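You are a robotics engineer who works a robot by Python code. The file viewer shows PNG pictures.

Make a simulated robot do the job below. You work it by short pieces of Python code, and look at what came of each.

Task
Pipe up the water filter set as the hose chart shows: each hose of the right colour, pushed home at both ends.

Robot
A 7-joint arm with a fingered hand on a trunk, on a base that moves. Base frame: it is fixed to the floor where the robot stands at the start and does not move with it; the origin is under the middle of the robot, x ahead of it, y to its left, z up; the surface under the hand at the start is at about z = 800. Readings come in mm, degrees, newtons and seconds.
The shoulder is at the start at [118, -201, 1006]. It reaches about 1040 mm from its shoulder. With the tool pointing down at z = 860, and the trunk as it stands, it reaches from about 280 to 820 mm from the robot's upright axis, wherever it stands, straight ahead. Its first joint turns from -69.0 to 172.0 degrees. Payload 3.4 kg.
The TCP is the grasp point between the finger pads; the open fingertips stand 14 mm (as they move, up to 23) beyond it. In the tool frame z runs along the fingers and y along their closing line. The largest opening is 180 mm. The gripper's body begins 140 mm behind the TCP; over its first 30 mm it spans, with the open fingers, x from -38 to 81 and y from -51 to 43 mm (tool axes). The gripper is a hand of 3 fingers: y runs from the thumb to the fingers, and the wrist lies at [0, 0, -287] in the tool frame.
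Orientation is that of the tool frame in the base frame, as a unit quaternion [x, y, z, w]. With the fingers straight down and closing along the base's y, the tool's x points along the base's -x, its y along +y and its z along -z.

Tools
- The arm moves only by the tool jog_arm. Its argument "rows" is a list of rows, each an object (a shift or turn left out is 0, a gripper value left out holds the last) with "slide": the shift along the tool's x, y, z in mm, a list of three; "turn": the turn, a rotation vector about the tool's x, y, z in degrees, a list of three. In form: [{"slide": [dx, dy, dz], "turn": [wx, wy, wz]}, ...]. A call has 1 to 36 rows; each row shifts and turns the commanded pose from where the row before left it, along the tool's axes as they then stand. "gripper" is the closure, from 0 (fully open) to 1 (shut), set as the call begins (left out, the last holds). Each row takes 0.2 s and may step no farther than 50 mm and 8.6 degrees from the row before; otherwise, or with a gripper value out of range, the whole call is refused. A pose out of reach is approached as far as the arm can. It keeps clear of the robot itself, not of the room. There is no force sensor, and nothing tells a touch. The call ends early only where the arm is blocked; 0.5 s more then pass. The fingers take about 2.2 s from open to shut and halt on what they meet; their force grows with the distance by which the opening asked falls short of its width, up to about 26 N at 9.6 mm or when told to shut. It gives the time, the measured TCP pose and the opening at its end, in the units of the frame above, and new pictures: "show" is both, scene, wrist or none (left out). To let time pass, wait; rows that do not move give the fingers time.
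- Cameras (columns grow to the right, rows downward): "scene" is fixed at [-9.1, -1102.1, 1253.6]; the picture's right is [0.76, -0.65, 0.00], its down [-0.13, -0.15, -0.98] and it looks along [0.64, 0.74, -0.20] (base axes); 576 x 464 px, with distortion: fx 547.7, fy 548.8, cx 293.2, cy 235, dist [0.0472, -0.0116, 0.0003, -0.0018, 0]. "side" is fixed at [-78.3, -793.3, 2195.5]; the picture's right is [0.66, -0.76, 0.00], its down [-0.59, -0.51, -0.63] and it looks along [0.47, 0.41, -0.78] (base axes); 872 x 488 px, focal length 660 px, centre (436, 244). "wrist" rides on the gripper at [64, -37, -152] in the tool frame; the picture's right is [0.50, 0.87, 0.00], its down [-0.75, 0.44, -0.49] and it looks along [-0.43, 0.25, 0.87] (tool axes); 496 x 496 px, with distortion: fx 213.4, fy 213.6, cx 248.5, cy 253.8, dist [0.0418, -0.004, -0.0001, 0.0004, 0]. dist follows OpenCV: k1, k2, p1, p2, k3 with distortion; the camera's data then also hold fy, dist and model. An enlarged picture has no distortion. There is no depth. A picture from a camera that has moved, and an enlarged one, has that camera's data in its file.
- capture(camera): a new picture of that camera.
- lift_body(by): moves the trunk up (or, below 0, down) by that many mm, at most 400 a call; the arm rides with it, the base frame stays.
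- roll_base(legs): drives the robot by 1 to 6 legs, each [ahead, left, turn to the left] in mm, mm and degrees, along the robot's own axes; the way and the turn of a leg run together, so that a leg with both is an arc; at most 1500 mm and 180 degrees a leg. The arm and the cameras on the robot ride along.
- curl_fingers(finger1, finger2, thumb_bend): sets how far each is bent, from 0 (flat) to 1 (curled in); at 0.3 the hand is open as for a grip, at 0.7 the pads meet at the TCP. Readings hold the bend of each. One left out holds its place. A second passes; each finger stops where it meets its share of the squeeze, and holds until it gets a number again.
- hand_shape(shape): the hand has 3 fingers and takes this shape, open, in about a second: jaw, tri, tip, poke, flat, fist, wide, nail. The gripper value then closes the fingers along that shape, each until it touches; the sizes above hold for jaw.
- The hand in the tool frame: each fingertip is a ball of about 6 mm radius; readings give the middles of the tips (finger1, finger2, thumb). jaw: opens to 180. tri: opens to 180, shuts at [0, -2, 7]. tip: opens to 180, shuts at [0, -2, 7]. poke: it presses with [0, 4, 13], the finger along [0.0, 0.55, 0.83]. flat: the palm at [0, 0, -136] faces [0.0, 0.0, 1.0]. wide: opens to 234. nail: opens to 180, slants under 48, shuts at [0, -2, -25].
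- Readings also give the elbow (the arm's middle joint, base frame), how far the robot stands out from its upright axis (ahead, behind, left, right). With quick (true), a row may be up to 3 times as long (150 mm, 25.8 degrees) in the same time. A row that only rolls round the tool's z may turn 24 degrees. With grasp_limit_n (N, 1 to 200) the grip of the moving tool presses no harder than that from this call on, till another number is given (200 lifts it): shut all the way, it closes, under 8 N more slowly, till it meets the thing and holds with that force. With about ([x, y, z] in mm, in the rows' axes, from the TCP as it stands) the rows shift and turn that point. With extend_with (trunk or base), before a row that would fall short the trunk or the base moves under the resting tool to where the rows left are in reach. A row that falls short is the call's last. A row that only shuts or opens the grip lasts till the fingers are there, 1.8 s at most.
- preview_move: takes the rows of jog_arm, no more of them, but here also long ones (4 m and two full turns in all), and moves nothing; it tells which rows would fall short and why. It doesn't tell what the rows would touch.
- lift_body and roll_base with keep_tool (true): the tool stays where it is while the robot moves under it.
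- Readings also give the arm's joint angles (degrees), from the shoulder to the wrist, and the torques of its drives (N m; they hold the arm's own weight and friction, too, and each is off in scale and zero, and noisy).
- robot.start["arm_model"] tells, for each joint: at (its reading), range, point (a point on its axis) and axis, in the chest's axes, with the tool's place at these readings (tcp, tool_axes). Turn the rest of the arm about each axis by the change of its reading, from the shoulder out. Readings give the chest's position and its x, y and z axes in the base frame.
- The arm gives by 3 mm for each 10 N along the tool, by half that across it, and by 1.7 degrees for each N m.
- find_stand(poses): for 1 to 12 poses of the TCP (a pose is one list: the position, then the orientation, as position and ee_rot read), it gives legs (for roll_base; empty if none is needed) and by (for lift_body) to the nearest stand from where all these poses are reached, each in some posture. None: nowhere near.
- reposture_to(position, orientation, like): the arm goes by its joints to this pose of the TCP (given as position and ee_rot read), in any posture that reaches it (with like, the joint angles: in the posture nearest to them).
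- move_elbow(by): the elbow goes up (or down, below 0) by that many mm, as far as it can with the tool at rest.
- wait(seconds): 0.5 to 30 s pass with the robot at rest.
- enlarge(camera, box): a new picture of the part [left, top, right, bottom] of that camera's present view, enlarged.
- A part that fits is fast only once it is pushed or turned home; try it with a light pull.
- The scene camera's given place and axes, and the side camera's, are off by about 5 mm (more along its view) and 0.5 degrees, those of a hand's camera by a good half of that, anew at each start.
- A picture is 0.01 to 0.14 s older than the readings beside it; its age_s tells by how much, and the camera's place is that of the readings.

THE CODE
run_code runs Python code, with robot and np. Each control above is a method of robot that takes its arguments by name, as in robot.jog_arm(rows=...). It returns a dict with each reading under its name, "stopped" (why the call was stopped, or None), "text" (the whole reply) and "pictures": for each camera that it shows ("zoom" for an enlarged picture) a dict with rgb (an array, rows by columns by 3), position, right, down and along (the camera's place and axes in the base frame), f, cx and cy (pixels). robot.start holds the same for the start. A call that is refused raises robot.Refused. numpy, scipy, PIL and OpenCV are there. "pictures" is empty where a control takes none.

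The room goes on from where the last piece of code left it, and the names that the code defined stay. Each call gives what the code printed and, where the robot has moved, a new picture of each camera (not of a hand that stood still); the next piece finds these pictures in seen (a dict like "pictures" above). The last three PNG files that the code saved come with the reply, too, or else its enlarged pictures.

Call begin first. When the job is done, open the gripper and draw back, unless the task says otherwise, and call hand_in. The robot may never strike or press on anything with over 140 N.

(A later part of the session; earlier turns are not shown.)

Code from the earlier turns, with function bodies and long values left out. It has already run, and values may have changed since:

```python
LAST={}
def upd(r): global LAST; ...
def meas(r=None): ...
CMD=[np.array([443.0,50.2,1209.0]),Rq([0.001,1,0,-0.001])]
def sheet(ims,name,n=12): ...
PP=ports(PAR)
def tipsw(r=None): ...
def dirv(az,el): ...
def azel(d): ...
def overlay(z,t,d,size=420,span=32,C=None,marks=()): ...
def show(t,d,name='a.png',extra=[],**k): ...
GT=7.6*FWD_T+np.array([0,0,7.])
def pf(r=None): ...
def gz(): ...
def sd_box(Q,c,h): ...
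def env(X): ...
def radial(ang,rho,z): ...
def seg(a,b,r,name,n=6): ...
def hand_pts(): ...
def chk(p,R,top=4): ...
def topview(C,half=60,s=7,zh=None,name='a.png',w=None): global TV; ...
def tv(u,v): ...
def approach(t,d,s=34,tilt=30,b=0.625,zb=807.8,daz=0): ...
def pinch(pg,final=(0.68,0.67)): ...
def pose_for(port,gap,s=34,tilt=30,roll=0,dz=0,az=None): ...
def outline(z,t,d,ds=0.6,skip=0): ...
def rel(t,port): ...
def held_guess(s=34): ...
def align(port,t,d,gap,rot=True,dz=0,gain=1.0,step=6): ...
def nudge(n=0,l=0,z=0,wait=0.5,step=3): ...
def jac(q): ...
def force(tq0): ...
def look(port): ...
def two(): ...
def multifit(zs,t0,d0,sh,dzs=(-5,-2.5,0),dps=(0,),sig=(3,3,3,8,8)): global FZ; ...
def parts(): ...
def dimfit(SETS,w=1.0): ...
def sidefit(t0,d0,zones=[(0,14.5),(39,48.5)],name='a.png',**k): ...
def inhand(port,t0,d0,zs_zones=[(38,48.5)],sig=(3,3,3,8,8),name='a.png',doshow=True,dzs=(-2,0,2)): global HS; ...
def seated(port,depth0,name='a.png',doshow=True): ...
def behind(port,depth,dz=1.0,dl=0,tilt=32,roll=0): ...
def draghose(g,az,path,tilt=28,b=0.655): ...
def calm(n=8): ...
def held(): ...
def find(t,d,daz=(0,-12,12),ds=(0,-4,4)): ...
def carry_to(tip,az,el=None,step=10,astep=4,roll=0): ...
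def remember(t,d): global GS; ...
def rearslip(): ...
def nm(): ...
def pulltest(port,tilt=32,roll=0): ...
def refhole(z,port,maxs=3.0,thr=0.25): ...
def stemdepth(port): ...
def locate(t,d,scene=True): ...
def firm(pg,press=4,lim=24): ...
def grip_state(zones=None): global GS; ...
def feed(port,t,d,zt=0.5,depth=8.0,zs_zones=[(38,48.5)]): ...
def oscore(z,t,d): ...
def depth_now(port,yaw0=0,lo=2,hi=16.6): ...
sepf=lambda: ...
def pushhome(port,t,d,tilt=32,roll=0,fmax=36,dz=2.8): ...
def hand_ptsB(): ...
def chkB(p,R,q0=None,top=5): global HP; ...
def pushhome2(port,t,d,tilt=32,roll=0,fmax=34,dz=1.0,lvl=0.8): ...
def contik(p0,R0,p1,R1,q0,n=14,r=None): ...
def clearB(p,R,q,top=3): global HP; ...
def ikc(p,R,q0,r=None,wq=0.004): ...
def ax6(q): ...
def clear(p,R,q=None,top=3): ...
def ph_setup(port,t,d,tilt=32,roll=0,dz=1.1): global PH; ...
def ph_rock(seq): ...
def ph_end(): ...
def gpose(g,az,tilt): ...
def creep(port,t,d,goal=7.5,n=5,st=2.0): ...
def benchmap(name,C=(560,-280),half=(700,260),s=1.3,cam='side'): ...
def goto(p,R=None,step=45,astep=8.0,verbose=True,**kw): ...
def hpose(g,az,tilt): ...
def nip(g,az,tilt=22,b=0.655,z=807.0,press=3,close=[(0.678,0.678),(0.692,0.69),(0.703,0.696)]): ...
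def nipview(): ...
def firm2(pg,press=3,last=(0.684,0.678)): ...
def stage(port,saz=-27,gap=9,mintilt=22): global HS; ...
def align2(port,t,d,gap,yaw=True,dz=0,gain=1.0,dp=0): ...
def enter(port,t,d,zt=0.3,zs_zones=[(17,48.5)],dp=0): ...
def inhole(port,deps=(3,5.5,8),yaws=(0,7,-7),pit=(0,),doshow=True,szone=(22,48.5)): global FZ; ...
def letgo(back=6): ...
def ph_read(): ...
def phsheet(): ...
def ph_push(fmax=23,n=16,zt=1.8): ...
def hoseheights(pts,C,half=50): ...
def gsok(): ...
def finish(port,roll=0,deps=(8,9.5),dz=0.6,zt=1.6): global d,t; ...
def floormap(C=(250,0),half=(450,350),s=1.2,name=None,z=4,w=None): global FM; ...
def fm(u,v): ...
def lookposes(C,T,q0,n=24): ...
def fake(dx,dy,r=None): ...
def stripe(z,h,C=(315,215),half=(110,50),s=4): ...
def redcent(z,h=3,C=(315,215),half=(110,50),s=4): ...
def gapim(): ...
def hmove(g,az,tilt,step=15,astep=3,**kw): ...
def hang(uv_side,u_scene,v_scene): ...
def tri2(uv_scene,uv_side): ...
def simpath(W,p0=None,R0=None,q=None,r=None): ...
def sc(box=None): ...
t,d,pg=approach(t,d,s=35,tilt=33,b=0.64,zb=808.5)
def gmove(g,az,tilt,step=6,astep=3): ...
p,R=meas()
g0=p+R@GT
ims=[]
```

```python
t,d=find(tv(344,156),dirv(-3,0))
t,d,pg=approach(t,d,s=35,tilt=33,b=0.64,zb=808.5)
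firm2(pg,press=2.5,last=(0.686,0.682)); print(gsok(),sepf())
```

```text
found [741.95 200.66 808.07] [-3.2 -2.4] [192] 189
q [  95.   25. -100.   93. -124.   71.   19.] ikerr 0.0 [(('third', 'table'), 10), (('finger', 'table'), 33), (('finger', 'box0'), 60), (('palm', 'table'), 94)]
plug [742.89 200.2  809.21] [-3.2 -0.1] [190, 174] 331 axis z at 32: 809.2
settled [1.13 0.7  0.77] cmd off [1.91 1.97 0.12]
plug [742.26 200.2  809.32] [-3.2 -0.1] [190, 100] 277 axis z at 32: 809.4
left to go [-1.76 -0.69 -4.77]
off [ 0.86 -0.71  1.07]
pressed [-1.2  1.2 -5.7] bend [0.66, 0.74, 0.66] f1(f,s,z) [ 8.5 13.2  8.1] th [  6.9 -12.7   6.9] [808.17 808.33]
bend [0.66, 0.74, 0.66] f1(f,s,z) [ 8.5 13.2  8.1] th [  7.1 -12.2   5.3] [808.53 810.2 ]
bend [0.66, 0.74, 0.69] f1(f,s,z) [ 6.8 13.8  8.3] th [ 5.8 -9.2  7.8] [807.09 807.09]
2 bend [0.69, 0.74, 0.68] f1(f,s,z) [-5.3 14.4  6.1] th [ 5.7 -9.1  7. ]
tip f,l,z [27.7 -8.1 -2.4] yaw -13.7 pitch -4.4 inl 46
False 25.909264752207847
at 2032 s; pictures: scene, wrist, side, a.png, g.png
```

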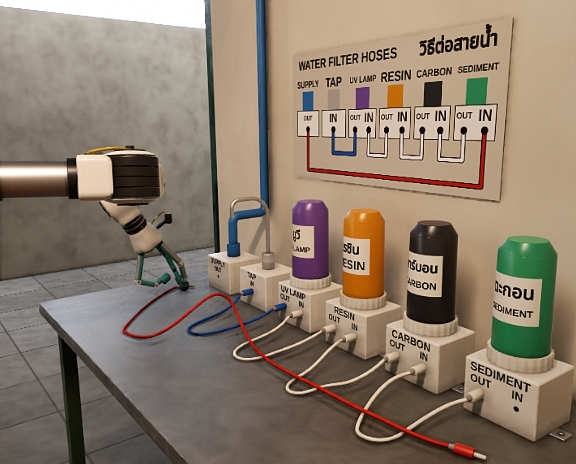

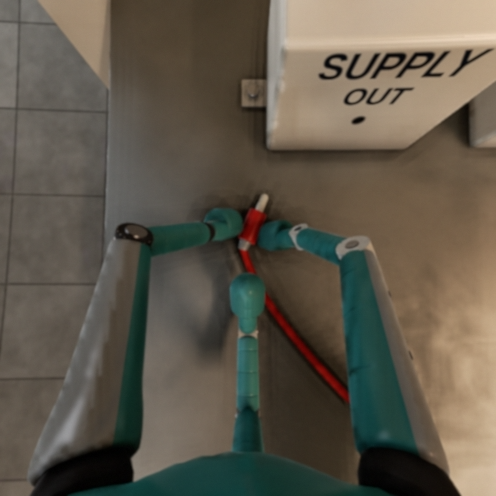

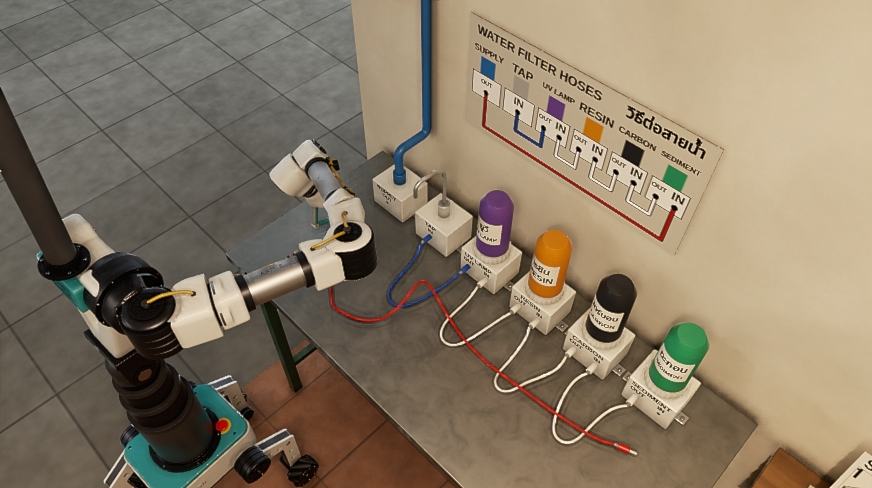

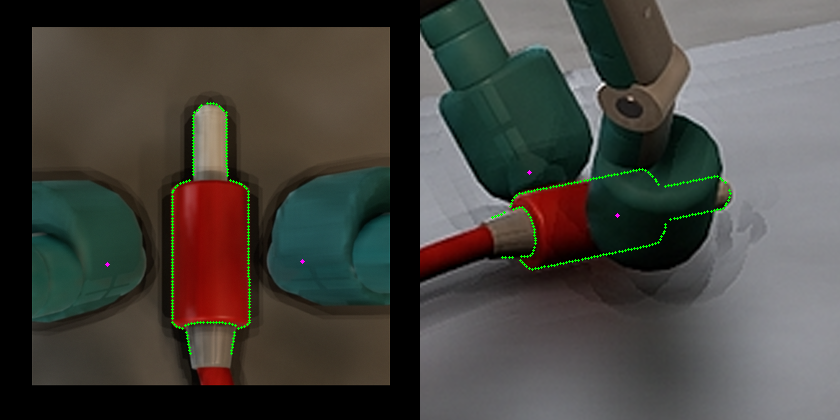

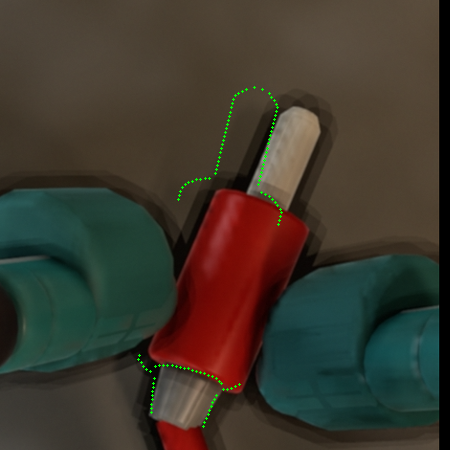

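```python
p,R=meas(); g0=p+R@GT; print(g0)
gmove([g0[0],g0[1],g0[2]-1],15,33,step=3)
goto(CMD[0]+[0,0,809.5-(meas()[0]+meas()[1]@GT)[2]],step=2,verbose=False)
for b in [0.672,0.66,0.635]: upd(robot.curl_fingers(finger1=b,thumb_bend=b)); print(pf())
goto(CMD[0]+[0,0,22],step=6,verbose=False); upd(robot.wait(seconds=0.5))
topview([715,200],50,7,name=nm())
```

```text
[705.97 200.48 815.46]
[706. 200. 814.] bend [0.69, 0.74, 0.68] f1(f,s,z) [-5.3 14.4  6.1] th [ 5.7 -9.1  7. ] sep 25.9
bend [0.67, 0.74, 0.67] f1(f,s,z) [-3.2 17.2  5.6] th [  6.9 -12.1   7.8]
bend [0.66, 0.74, 0.66] f1(f,s,z) [-3.  19.4  5.7] th [  6.8 -14.3   7.6]
bend [0.64, 0.74, 0.64] f1(f,s,z) [ 3.5 21.1  7.1] th [ 10.3 -19.3   7.3]
at 2042 s; pictures: scene, wrist, side, p133.png
```

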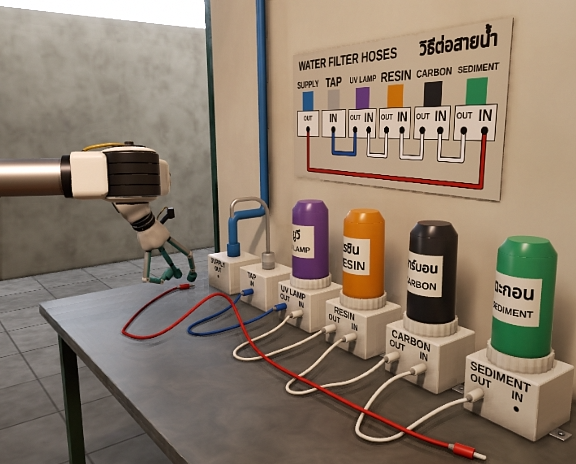

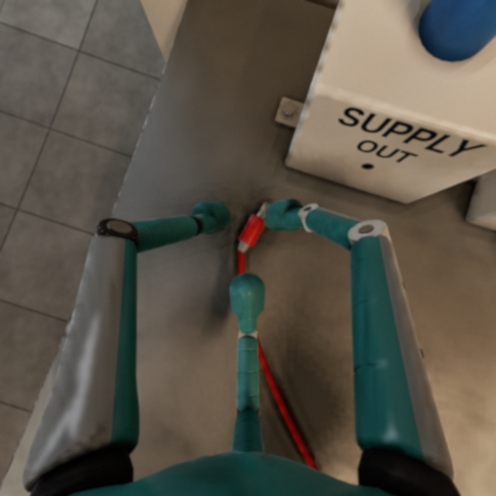

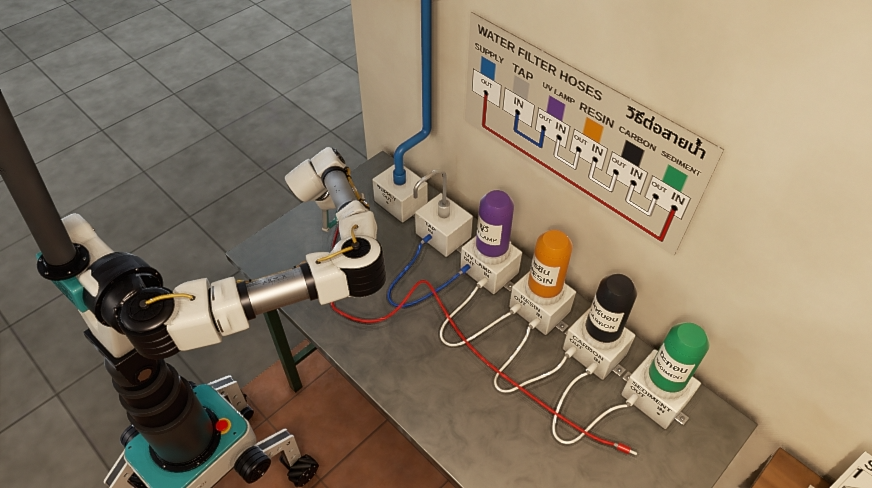

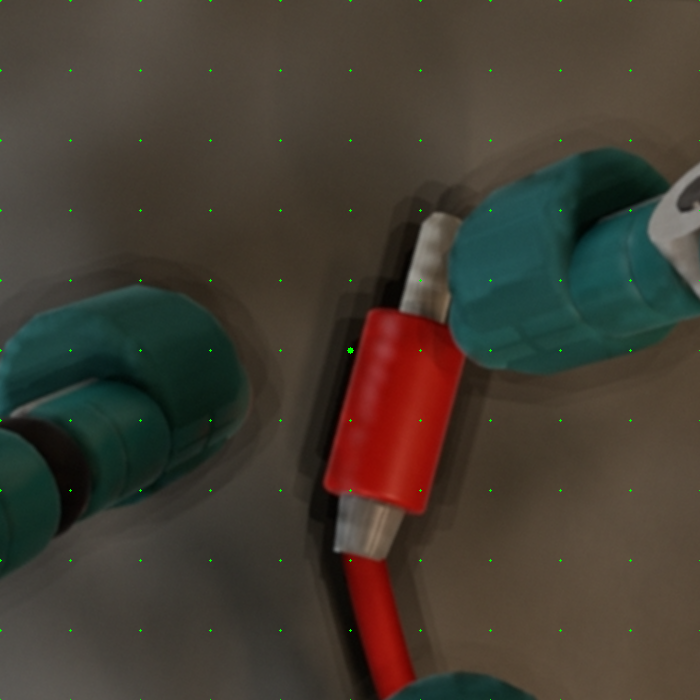

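```python
upd(robot.curl_fingers(finger1=0.6,thumb_bend=0.6)); gmove([695,203,840],-13,30,step=10,astep=5)
t,d=find(tv(443,214),dirv(-13,0))
t,d,pg=approach(t,d,s=34,tilt=33,b=0.64,zb=808.5,daz=-7)
firm2(pg,press=1.8,last=(0.679,0.679)); print(gsok(),sepf())
```

```text
[695 203 840] bend [0.6, 0.74, 0.61] f1(f,s,z) [14.4 26.   8.2] th [ 14.4 -25.7   7.8] sep 51.7
found [733.21 185.56 808.1 ] [-14.5  -2.9] [192] 187
q [  95.   19. -100.   88. -124.   82.   36.] ikerr 0.0 [(('third', 'table'), 10), (('finger', 'table'), 33), (('finger', 'box0'), 71), (('palm', 'table'), 94)]
plug [732.57 186.66 808.74] [-14.5  -0.4] [192, 189] 337 axis z at 32: 808.9
settled [ 0.52 -1.22 -0.33] cmd off [1.05 2.15 1.31]
plug [733.67 185.71 808.29] [-14.5  -0.4] [188, 107] 273 axis z at 32: 808.5
left to go [ 0.58  0.24 -3.67]
off [-1.18  0.66  1.17]
pressed [-0.4  0.1 -0. ] bend [0.66, 0.74, 0.66] f1(f,s,z) [ 6.8 13.5  6.7] th [  7.8 -13.2   8.4] [807.91 806.96]
bend [0.67, 0.74, 0.68] f1(f,s,z) [ 6.7 12.9  7.5] th [  6.8 -11.4   7.9] [807.76 807.47]
bend [0.67, 0.74, 0.66] f1(f,s,z) [ 6.4 12.5  6.8] th [  6.8 -11.6   6.9] [807.6  807.69]
1 bend [0.67, 0.74, 0.67] f1(f,s,z) [8.5 9.9 8.1] th [  8.3 -13.7   8.6]
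tip f,l,z [32.3  2.6  0.3] yaw 1.1 pitch -1.2 inl 107
True 23.58686074915439
at 2063 s; pictures: scene, wrist, side, a.png, g.png
```

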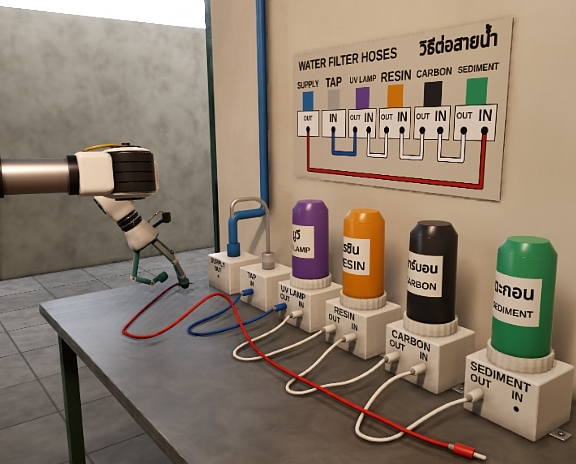

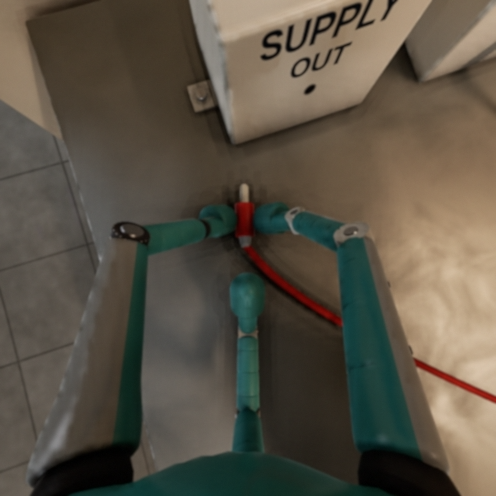

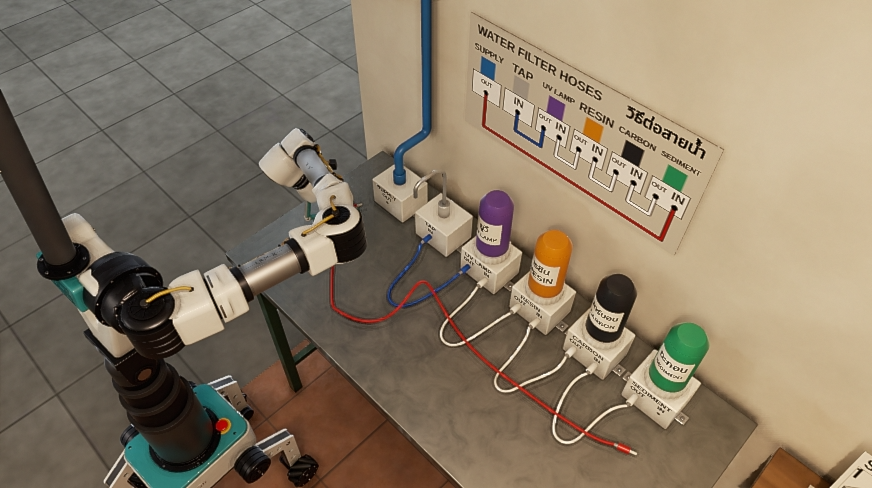

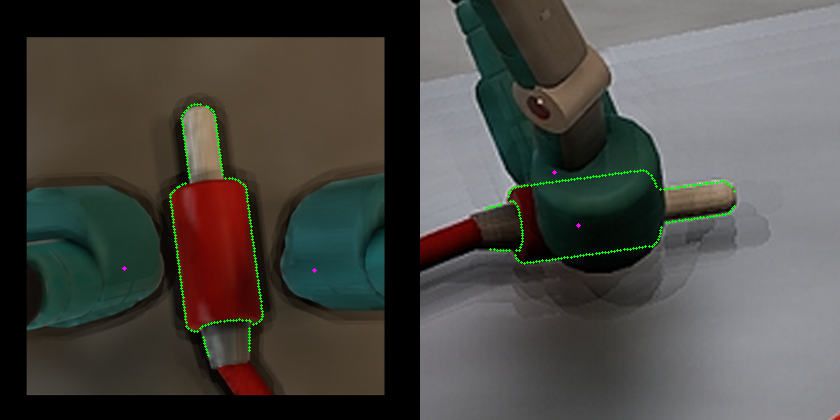

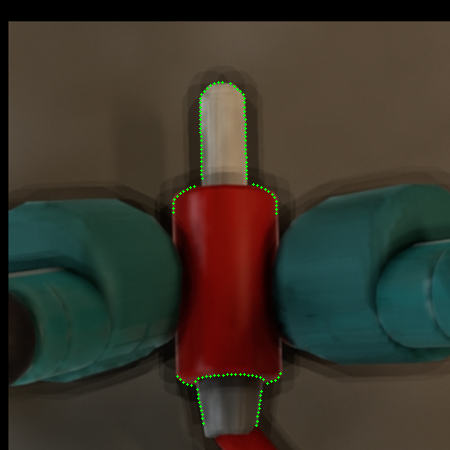

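```python
carry_to([738,150,828],-22,step=6); print(pf()); print(grip_state(),gsok())
assert gsok()
t,d=stage('sup',saz=-24)
```

```text
q [  97.   23.  -99.   89. -122.   82.   34.] ikerr 0.0 [(('third', 'table'), 29), (('finger', 'box0'), 46), (('finger', 'table'), 52)]
bend [0.67, 0.74, 0.67] f1(f,s,z) [8.5 9.9 8.1] th [  8.3 -13.7   8.6]
tip f,l,z [32.8  2.5 -0.2] yaw 0.4 pitch 1.9 inl 116 True
q [  98.   26.  -99.   91. -122.   83.   33.] ikerr 0.0 [(('finger', 'box0'), 39), (('third', 'table'), 41), (('finger', 'table'), 64)]
bend [0.67, 0.74, 0.67] f1(f,s,z) [8.5 9.9 8.1] th [  8.3 -13.7   8.6]
tip f,l,z [32.8  2.3  0. ] yaw 0.2 pitch 2.5 inl 112
tip [741.57 121.97 838.8 ] az,pitch [-24.2   2.4] {'n': [118, 89], 'inl': 198, 'shift': array([-0.11,  1.  ,  0.01,  0.  ]), 'sd': array([0.36, 0.58, 0.22, 0.17, 0.2 ])} axis over balls -1.2575051768783512
predicted [-9.11 -0.13  1.02] [-4.   0.1]
tip n,l,z [-9.43  0.28  1.97] yaw,pitch [0.2 2.6] n [110, 58] 161 sd [0.09 0.1  0.47 0.22 0.64] holeshift [0.61 0.23 0.24]
bend [0.67, 0.74, 0.67] f1(f,s,z) [8.5 9.9 8.1] th [  8.3 -13.7   8.6]
q [  99.   33.  -99.   88. -116.   68.    5.] ikerr 0.0 [(('finger', 'box0'), 13), (('third', 'table'), 46), (('finger', 'pipe'), 49), (('camera', 'pipe'), 54)]
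tilt 30.59833603191813
at 2070 s; pictures: scene, wrist, side, p134.png
```

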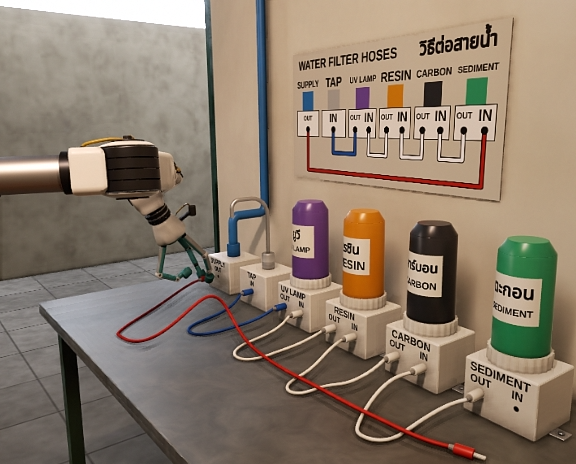

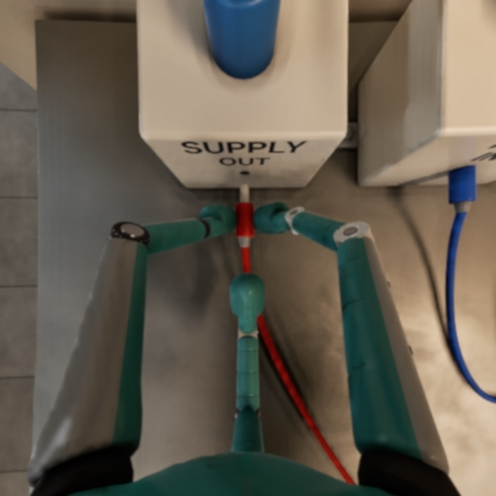

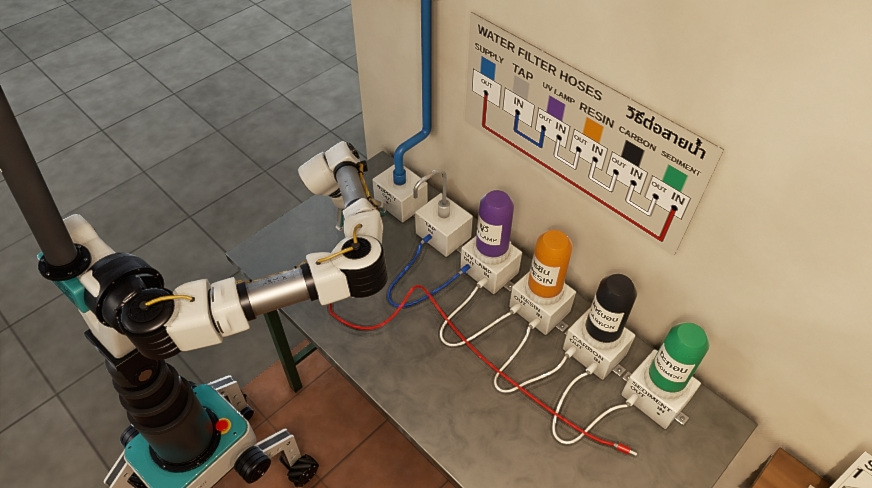

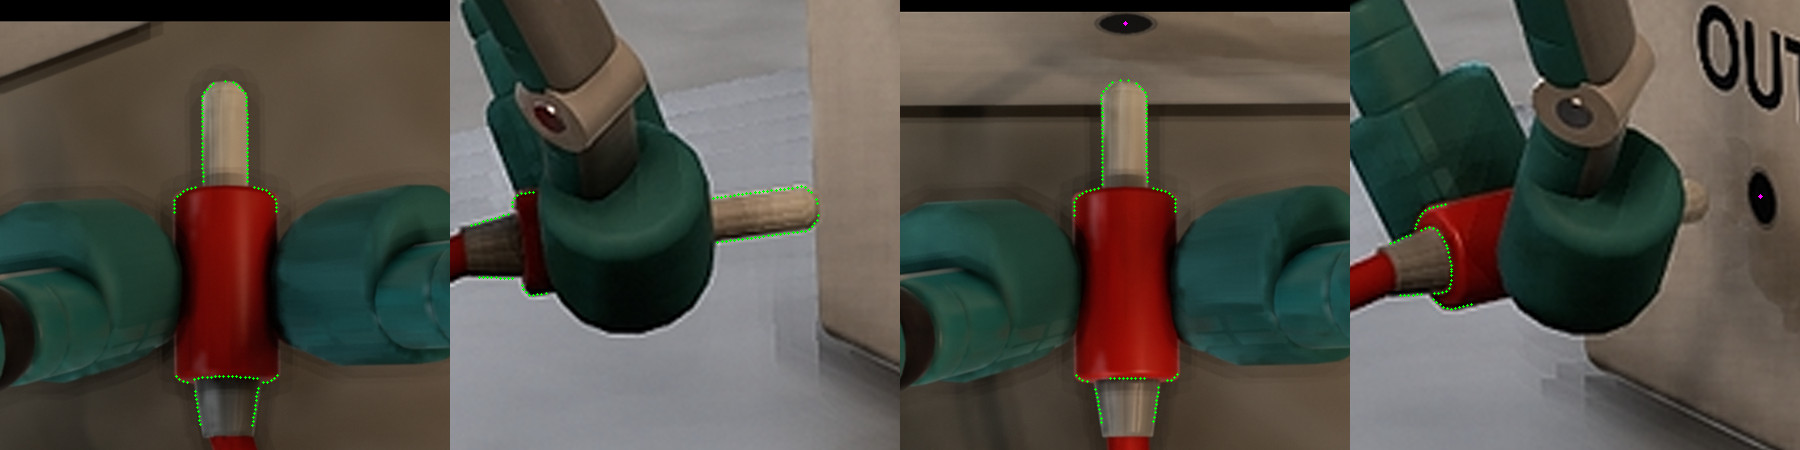

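```python
t,d=enter('sup',t,d)
```

```text
tip n,l,z [-3.2   0.39  0.18] yaw,pitch [0.2 2.6] n [111, 82] 181 sd [0.09 0.1  0.35 0.21 0.51] holeshift [1.89 0.41 0.69]
tip n,l,z [-3.21  0.34  0.27] yaw,pitch [0.1 2.8] n [107, 82] 176 sd [0.09 0.09 0.37 0.21 0.54] holeshift [1.86 0.38 0.68]
n -0.7 slip [-0.13  0.27  0.33] 57 [-0.2  0.  -0.3] bend [0.67, 0.74, 0.67] f1(f,s,z) [8.5 9.9 8.1] th [  8.3 -13.7   8.6]
n 1.8 slip [-0.16  0.21  0.28] 58 [-0.5 -0.3 -0.4] bend [0.67, 0.74, 0.67] f1(f,s,z) [8.5 9.9 8.1] th [  8.3 -13.7   8.6]
n 2.6 slip [-0.14  0.19  0.2 ] 58 [ 0.2 -0.2 -0.6] bend [0.67, 0.74, 0.67] f1(f,s,z) [8.5 9.9 8.1] th [  8.3 -13.7   8.6]
tip n,l,z [ 2.41 -0.8   0.36] yaw,pitch [0.1 3.1] [102, 84] 162 pads [-30.25  -0.84  -0.13]
at 2077 s; pictures: scene, wrist, side, p135.png
```

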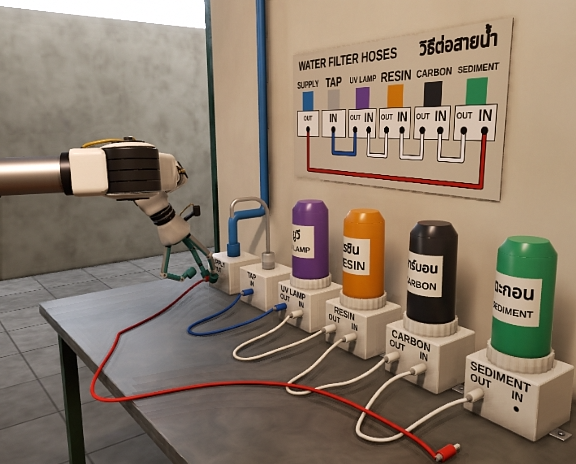

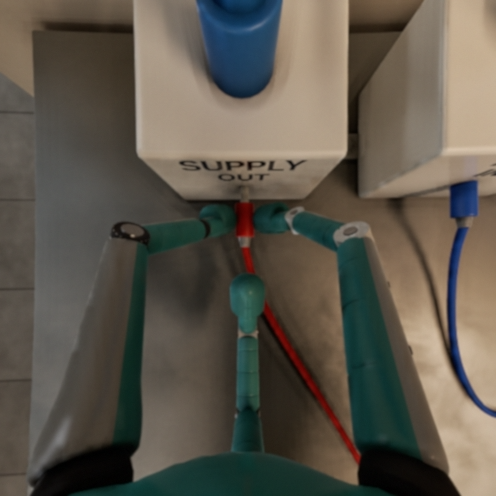

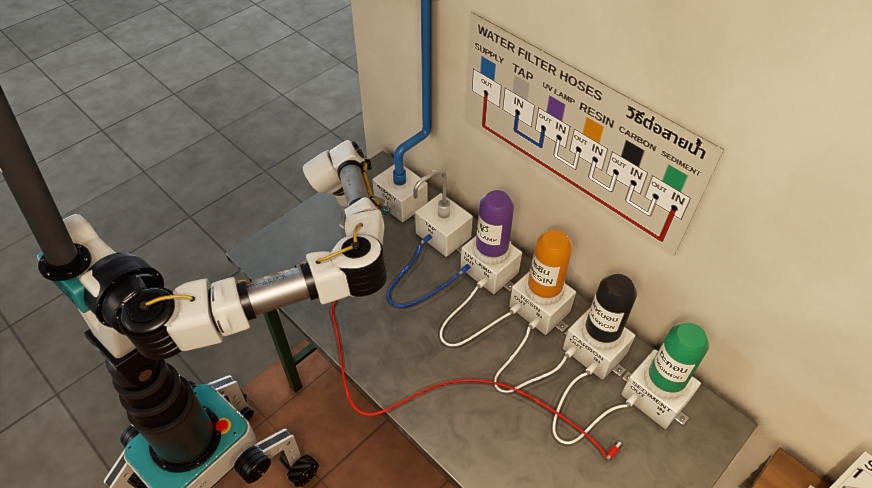

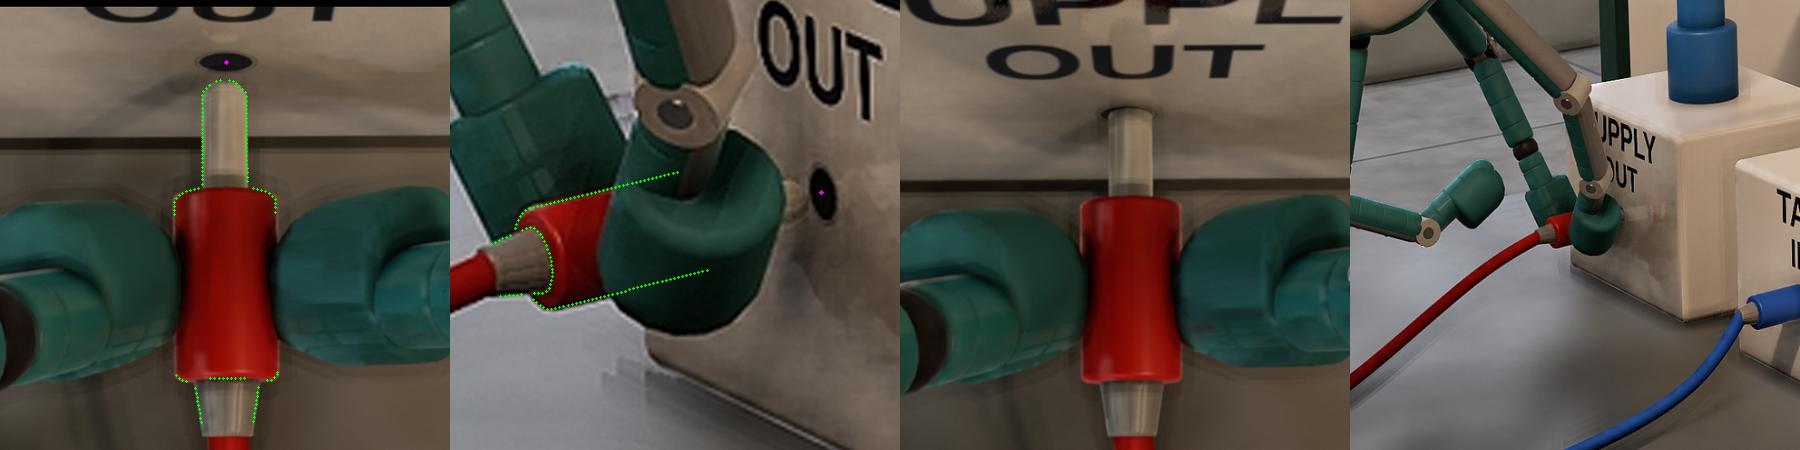

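```python
t,d=creep('sup',t,d,n=6)
```

```text
s 32.7 [0.2 0.2 1.3] bend [0.67, 0.74, 0.67] f1(f,s,z) [8.5 9.9 8.1] th [  8.3 -13.7   8.6]
tip n,l,z [ 3.93 -0.23  0.44] yaw,pitch [-0.8  1.6] [102, 83] 165 pads [-26.89  -0.19   0.57]
s 30.8 [2.6 0.1 0.6] bend [0.68, 0.74, 0.67] f1(f,s,z) [6.9 9.8 6.3] th [  8.3 -13.7   8.6]
tip n,l,z [5.   0.06 0.35] yaw,pitch [-1.9  1.9] [94, 85] 152 pads [-26.64   1.5   -0.29]
s 31.6 [ 2.8 -0.4  1.5] bend [0.68, 0.74, 0.67] f1(f,s,z) [6.9 9.8 6.3] th [  8.3 -13.7   8.6]
tip n,l,z [ 5.26 -0.21  0.55] yaw,pitch [-0.9  0.8] [95, 85] 149 pads [-25.56   0.46   1.93]
s 30.8 [ 3.6 -0.4  0.7] bend [0.68, 0.74, 0.67] f1(f,s,z) [5.9 9.2 7. ] th [  8.3 -13.7   8.6]
tip n,l,z [ 5.65 -0.23  0.67] yaw,pitch [-0.2  2.2] [84, 89] 152 pads [-25.43   0.71   0.64]
s 31.1 [ 3.9 -0.1  0.2] bend [0.68, 0.74, 0.67] f1(f,s,z) [5.9 9.2 7. ] th [  8.3 -13.7   8.6]
tip n,l,z [ 5.78 -0.89  0.76] yaw,pitch [-0.9  3. ] [77, 93] 149 pads [-21.82  -0.67   1.06]
at 2083 s; pictures: scene, wrist, side, p136.png
```

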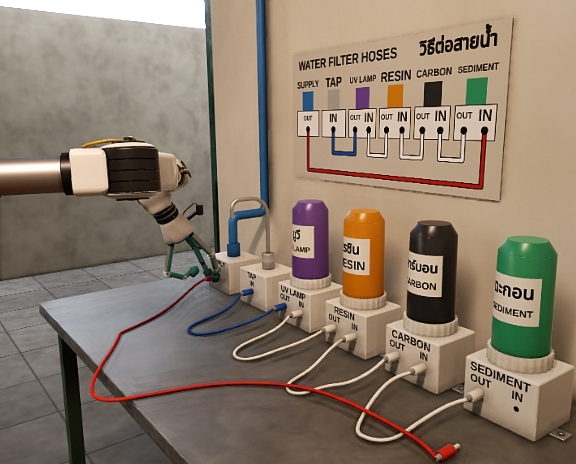

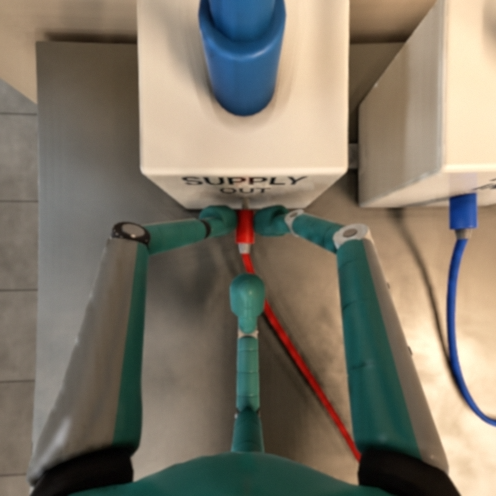

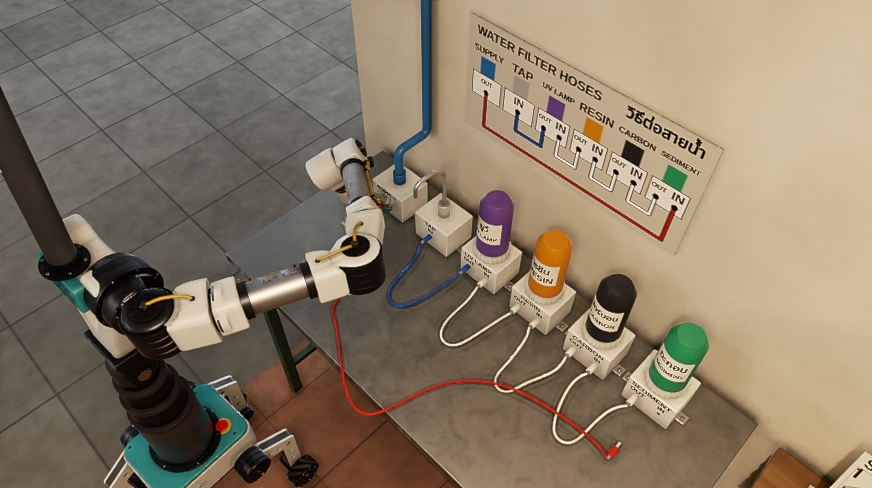

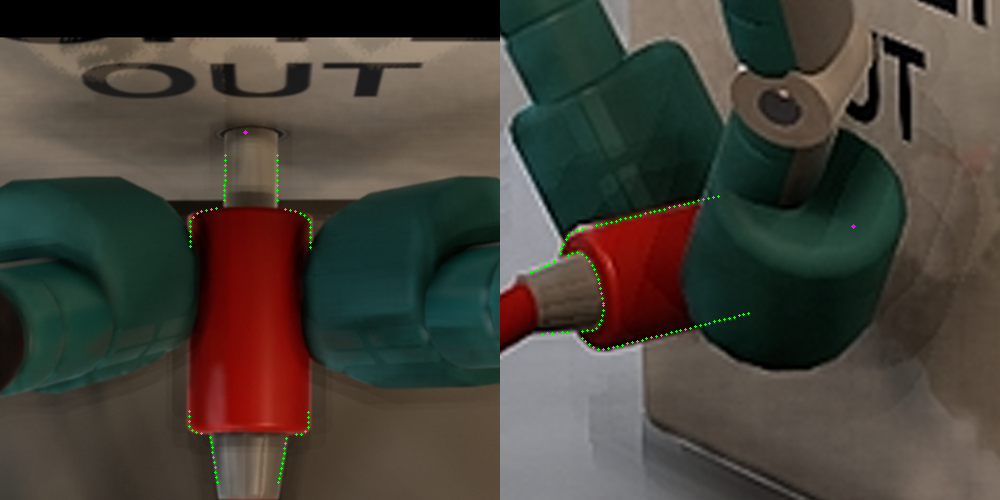

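```python
tq0=np.array(LAST['joint torques'])
upd(robot.curl_fingers(finger1=0.688,thumb_bend=0.685)); print(pf(),sepf())
for k in range(3):
    nudge(n=1.8,l=0.3); print(force(tq0),pf())
    t,d=inhole('sup',deps=(rel(t,'sup')[0]+1,),yaws=(0,),pit=(azel(d)[1],),doshow=False)
    if rel(t,'sup')[0]>7.8 or rel(tipsw()[[0,2]].mean(0),'sup')[0]>-18.5: break
show(t,d,size=500,span=30,name=nm(),marks=[PP['sup']])
```

```text
bend [0.66, 0.74, 0.68] f1(f,s,z) [ 6.4 13.2  9.1] th [ 5.5 -9.1  6.7] 22.378784596130323
[-0.2 -1.9 -0.5] bend [0.66, 0.74, 0.68] f1(f,s,z) [ 4.6 13.9  9.4] th [ 5.5 -9.1  6.7]
tip n,l,z [ 7.75 -0.38  0.73] yaw,pitch [2.3 5.2] [52, 95] 120 pads [-22.28  -3.64   1.9 ]
[ 2.4 -2.2 -0.7] bend [0.66, 0.74, 0.68] f1(f,s,z) [ 4.6 13.9  9.4] th [ 5.  -7.9  7.1]
tip n,l,z [8.83 0.62 0.82] yaw,pitch [1.1 6.4] [16, 98] 92 pads [-21.91  -5.31   0.81]
at 2085 s; pictures: scene, wrist, side, p137.png
```

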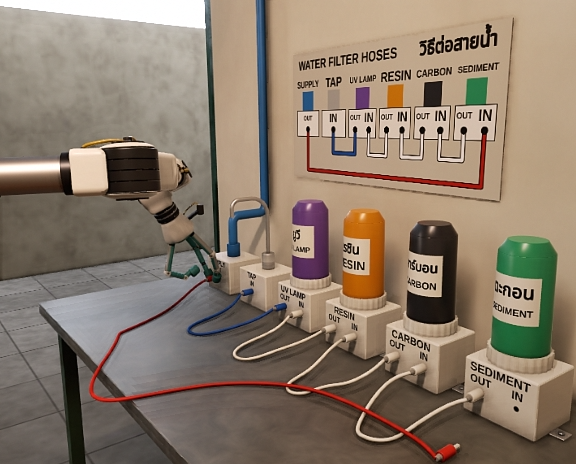

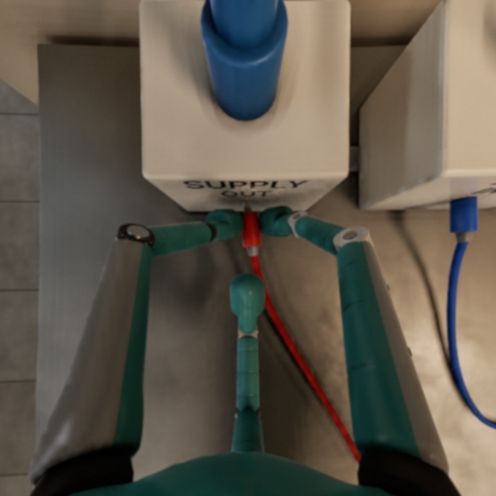

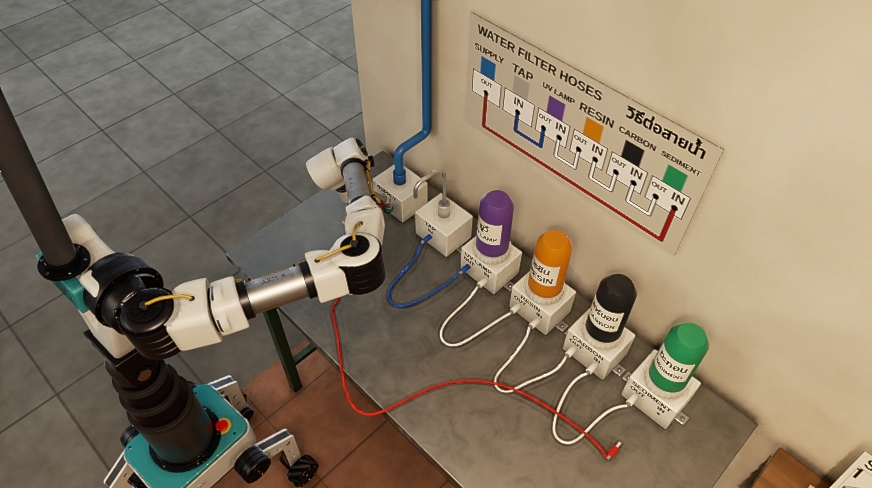

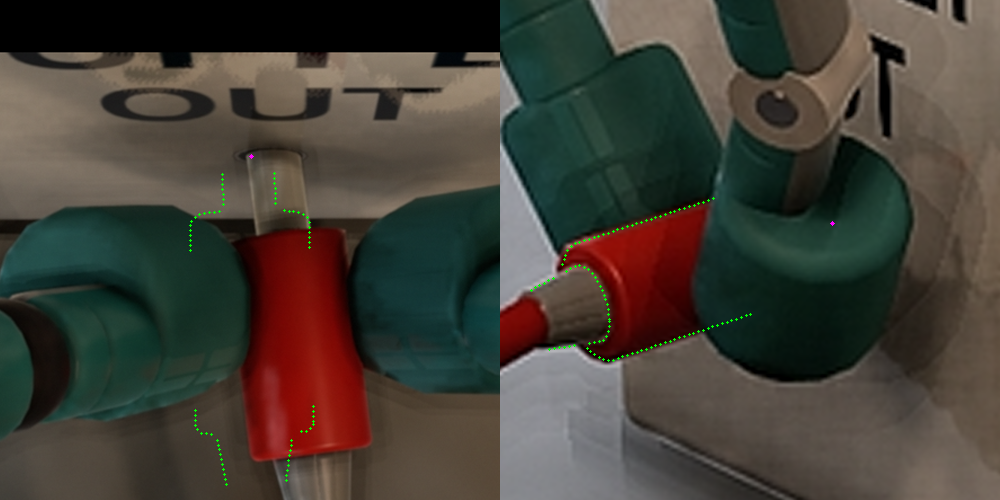

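```python
nudge(l=2.0); nudge(l=1.8); print(force(tq0),pf())
t,d=inhole('sup',deps=(6,7.5),yaws=(0,3,-3),pit=(2,5),doshow=False)
ims=[overlay(z,t,d,size=450,span=30) for z in FZ]
nudge(n=1.5,z=0.4); print(force(tq0),pf())
t,d=inhole('sup',deps=(6,7.5),yaws=(0,3,-3),pit=(2,5),doshow=False)
sheet(ims+[overlay(z,t,d,size=450,span=30) for z in FZ],nm())
```

```text
[-4.7  0.9 -0.3] bend [0.66, 0.74, 0.68] f1(f,s,z) [ 4.8 13.3  7.8] th [ 5.6 -9.7  6.7]
tip n,l,z [ 5.53 -0.38  0.36] yaw,pitch [2.8 4.1] [66, 105] 149 pads [-18.75  -1.3    1.39]
[-2.3  1.2  0.5] bend [0.66, 0.74, 0.68] f1(f,s,z) [ 4.8 13.3  7.8] th [ 5.  -9.1  7.2]
tip n,l,z [ 5.47 -0.62  0.33] yaw,pitch [2.  4.2] [66, 106] 149 pads [-18.3   -1.06   1.33]
at 2089 s; pictures: scene, wrist, side, p138.png
```

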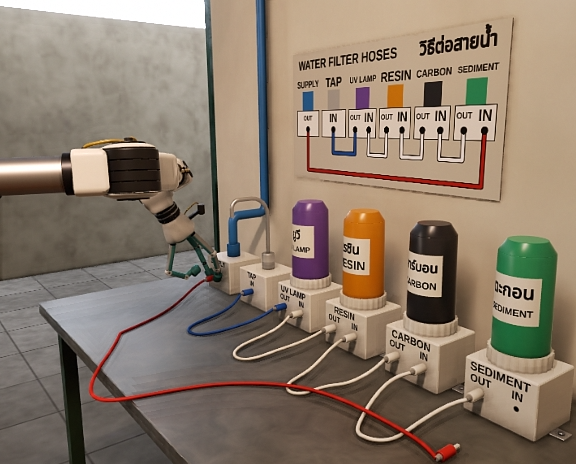

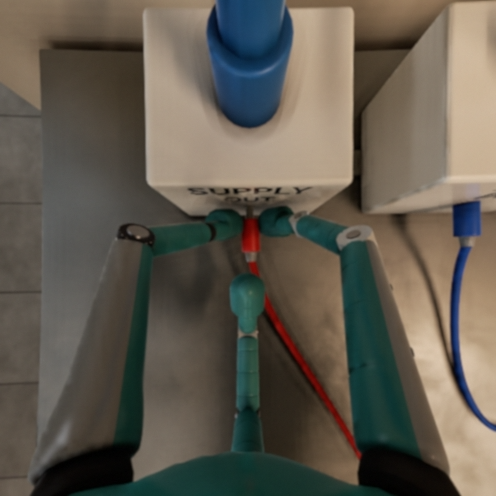

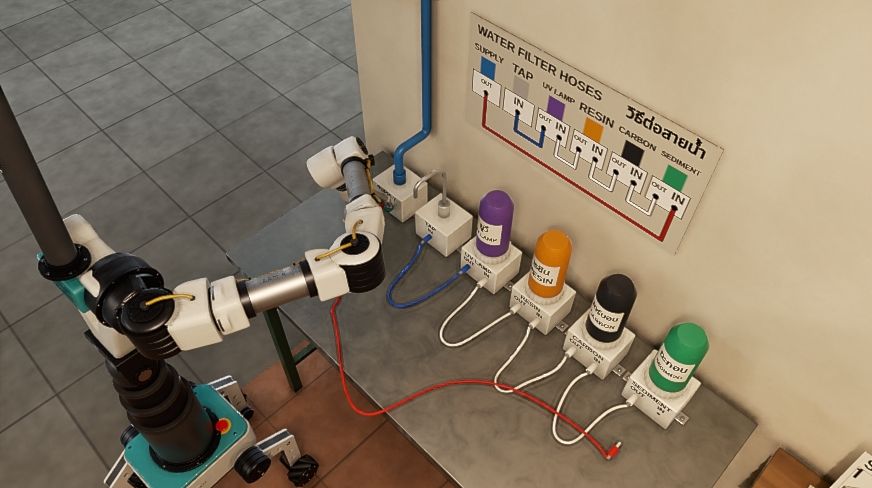

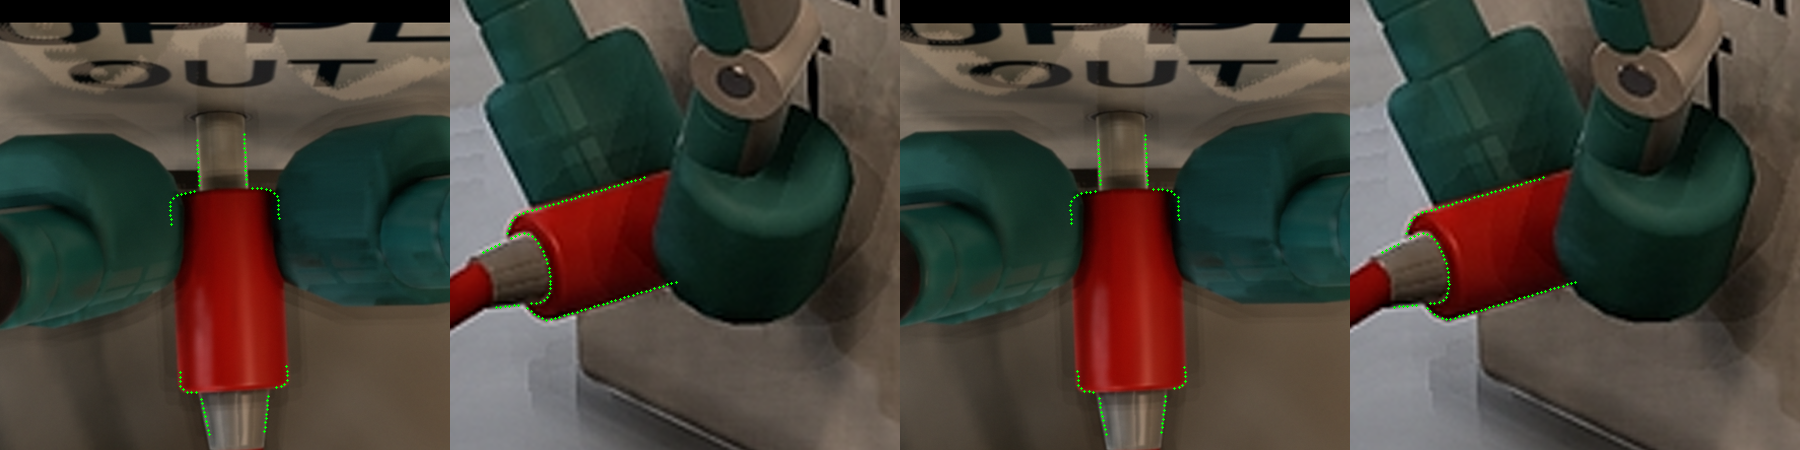

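```python
upd(robot.curl_fingers(finger1=0.668,thumb_bend=0.668)); print(pf(),sepf())
ims=[]
for k in range(5):
    nudge(n=-2.5,l=-0.4 if k<3 else 0); print(force(tq0),pf())
    t,d=inhole('sup',deps=(5.5,3.5),yaws=(0,3),pit=(4,),doshow=False)
    if k in(0,4): ims+=[overlay(z,t,d,size=450,span=30) for z in FZ]
    if rel(t,'sup')[0]<4.4: ims+=[overlay(z,t,d,size=450,span=30) for z in FZ]; break
sheet(ims,nm(),4)
```

```text
bend [0.66, 0.74, 0.66] f1(f,s,z) [ 6.2 13.2  7.9] th [  8.  -13.1   7.3] 26.393370379699522
[-4.5  0.5  1. ] bend [0.66, 0.74, 0.66] f1(f,s,z) [ 7.2 14.1  7.6] th [  8.  -13.1   7.3]
tip n,l,z [ 5.45 -0.42  0.32] yaw,pitch [-2.1  4.1] [90, 109] 183 pads [-16.49   0.64   1.66]
[-4.7  0.1  0.8] bend [0.66, 0.74, 0.66] f1(f,s,z) [ 7.2 14.1  7.6] th [  8.  -13.1   7.3]
tip n,l,z [ 5.31 -0.56  0.32] yaw,pitch [-1.7  4. ] [90, 108] 180 pads [-19.55  -0.08   2.66]
[-4.5  0.   0.5] bend [0.66, 0.74, 0.66] f1(f,s,z) [ 7.2 14.1  7.6] th [  8.  -13.1   7.3]
tip n,l,z [ 5.49 -0.13  0.45] yaw,pitch [-1.5  4.6] [90, 104] 179 pads [-21.29   0.51   2.16]
[-4.1  0.2  0. ] bend [0.66, 0.74, 0.66] f1(f,s,z) [ 7.2 14.1  7.6] th [  8.  -13.1   7.3]
tip n,l,z [ 5.2  -0.12  0.54] yaw,pitch [-0.9  4.5] [83, 94] 152 pads [-26.49   0.36   2.26]
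[-4.2 -0.  -0.5] bend [0.66, 0.74, 0.66] f1(f,s,z) [ 7.2 14.1  7.6] th [  8.  -13.1   7.3]
tip n,l,z [ 5.17 -0.44  0.46] yaw,pitch [-1.3  4.4] [88, 88] 155 pads [-27.38   0.2    0.56]
at 2096 s; pictures: scene, wrist, side, p139.png
```

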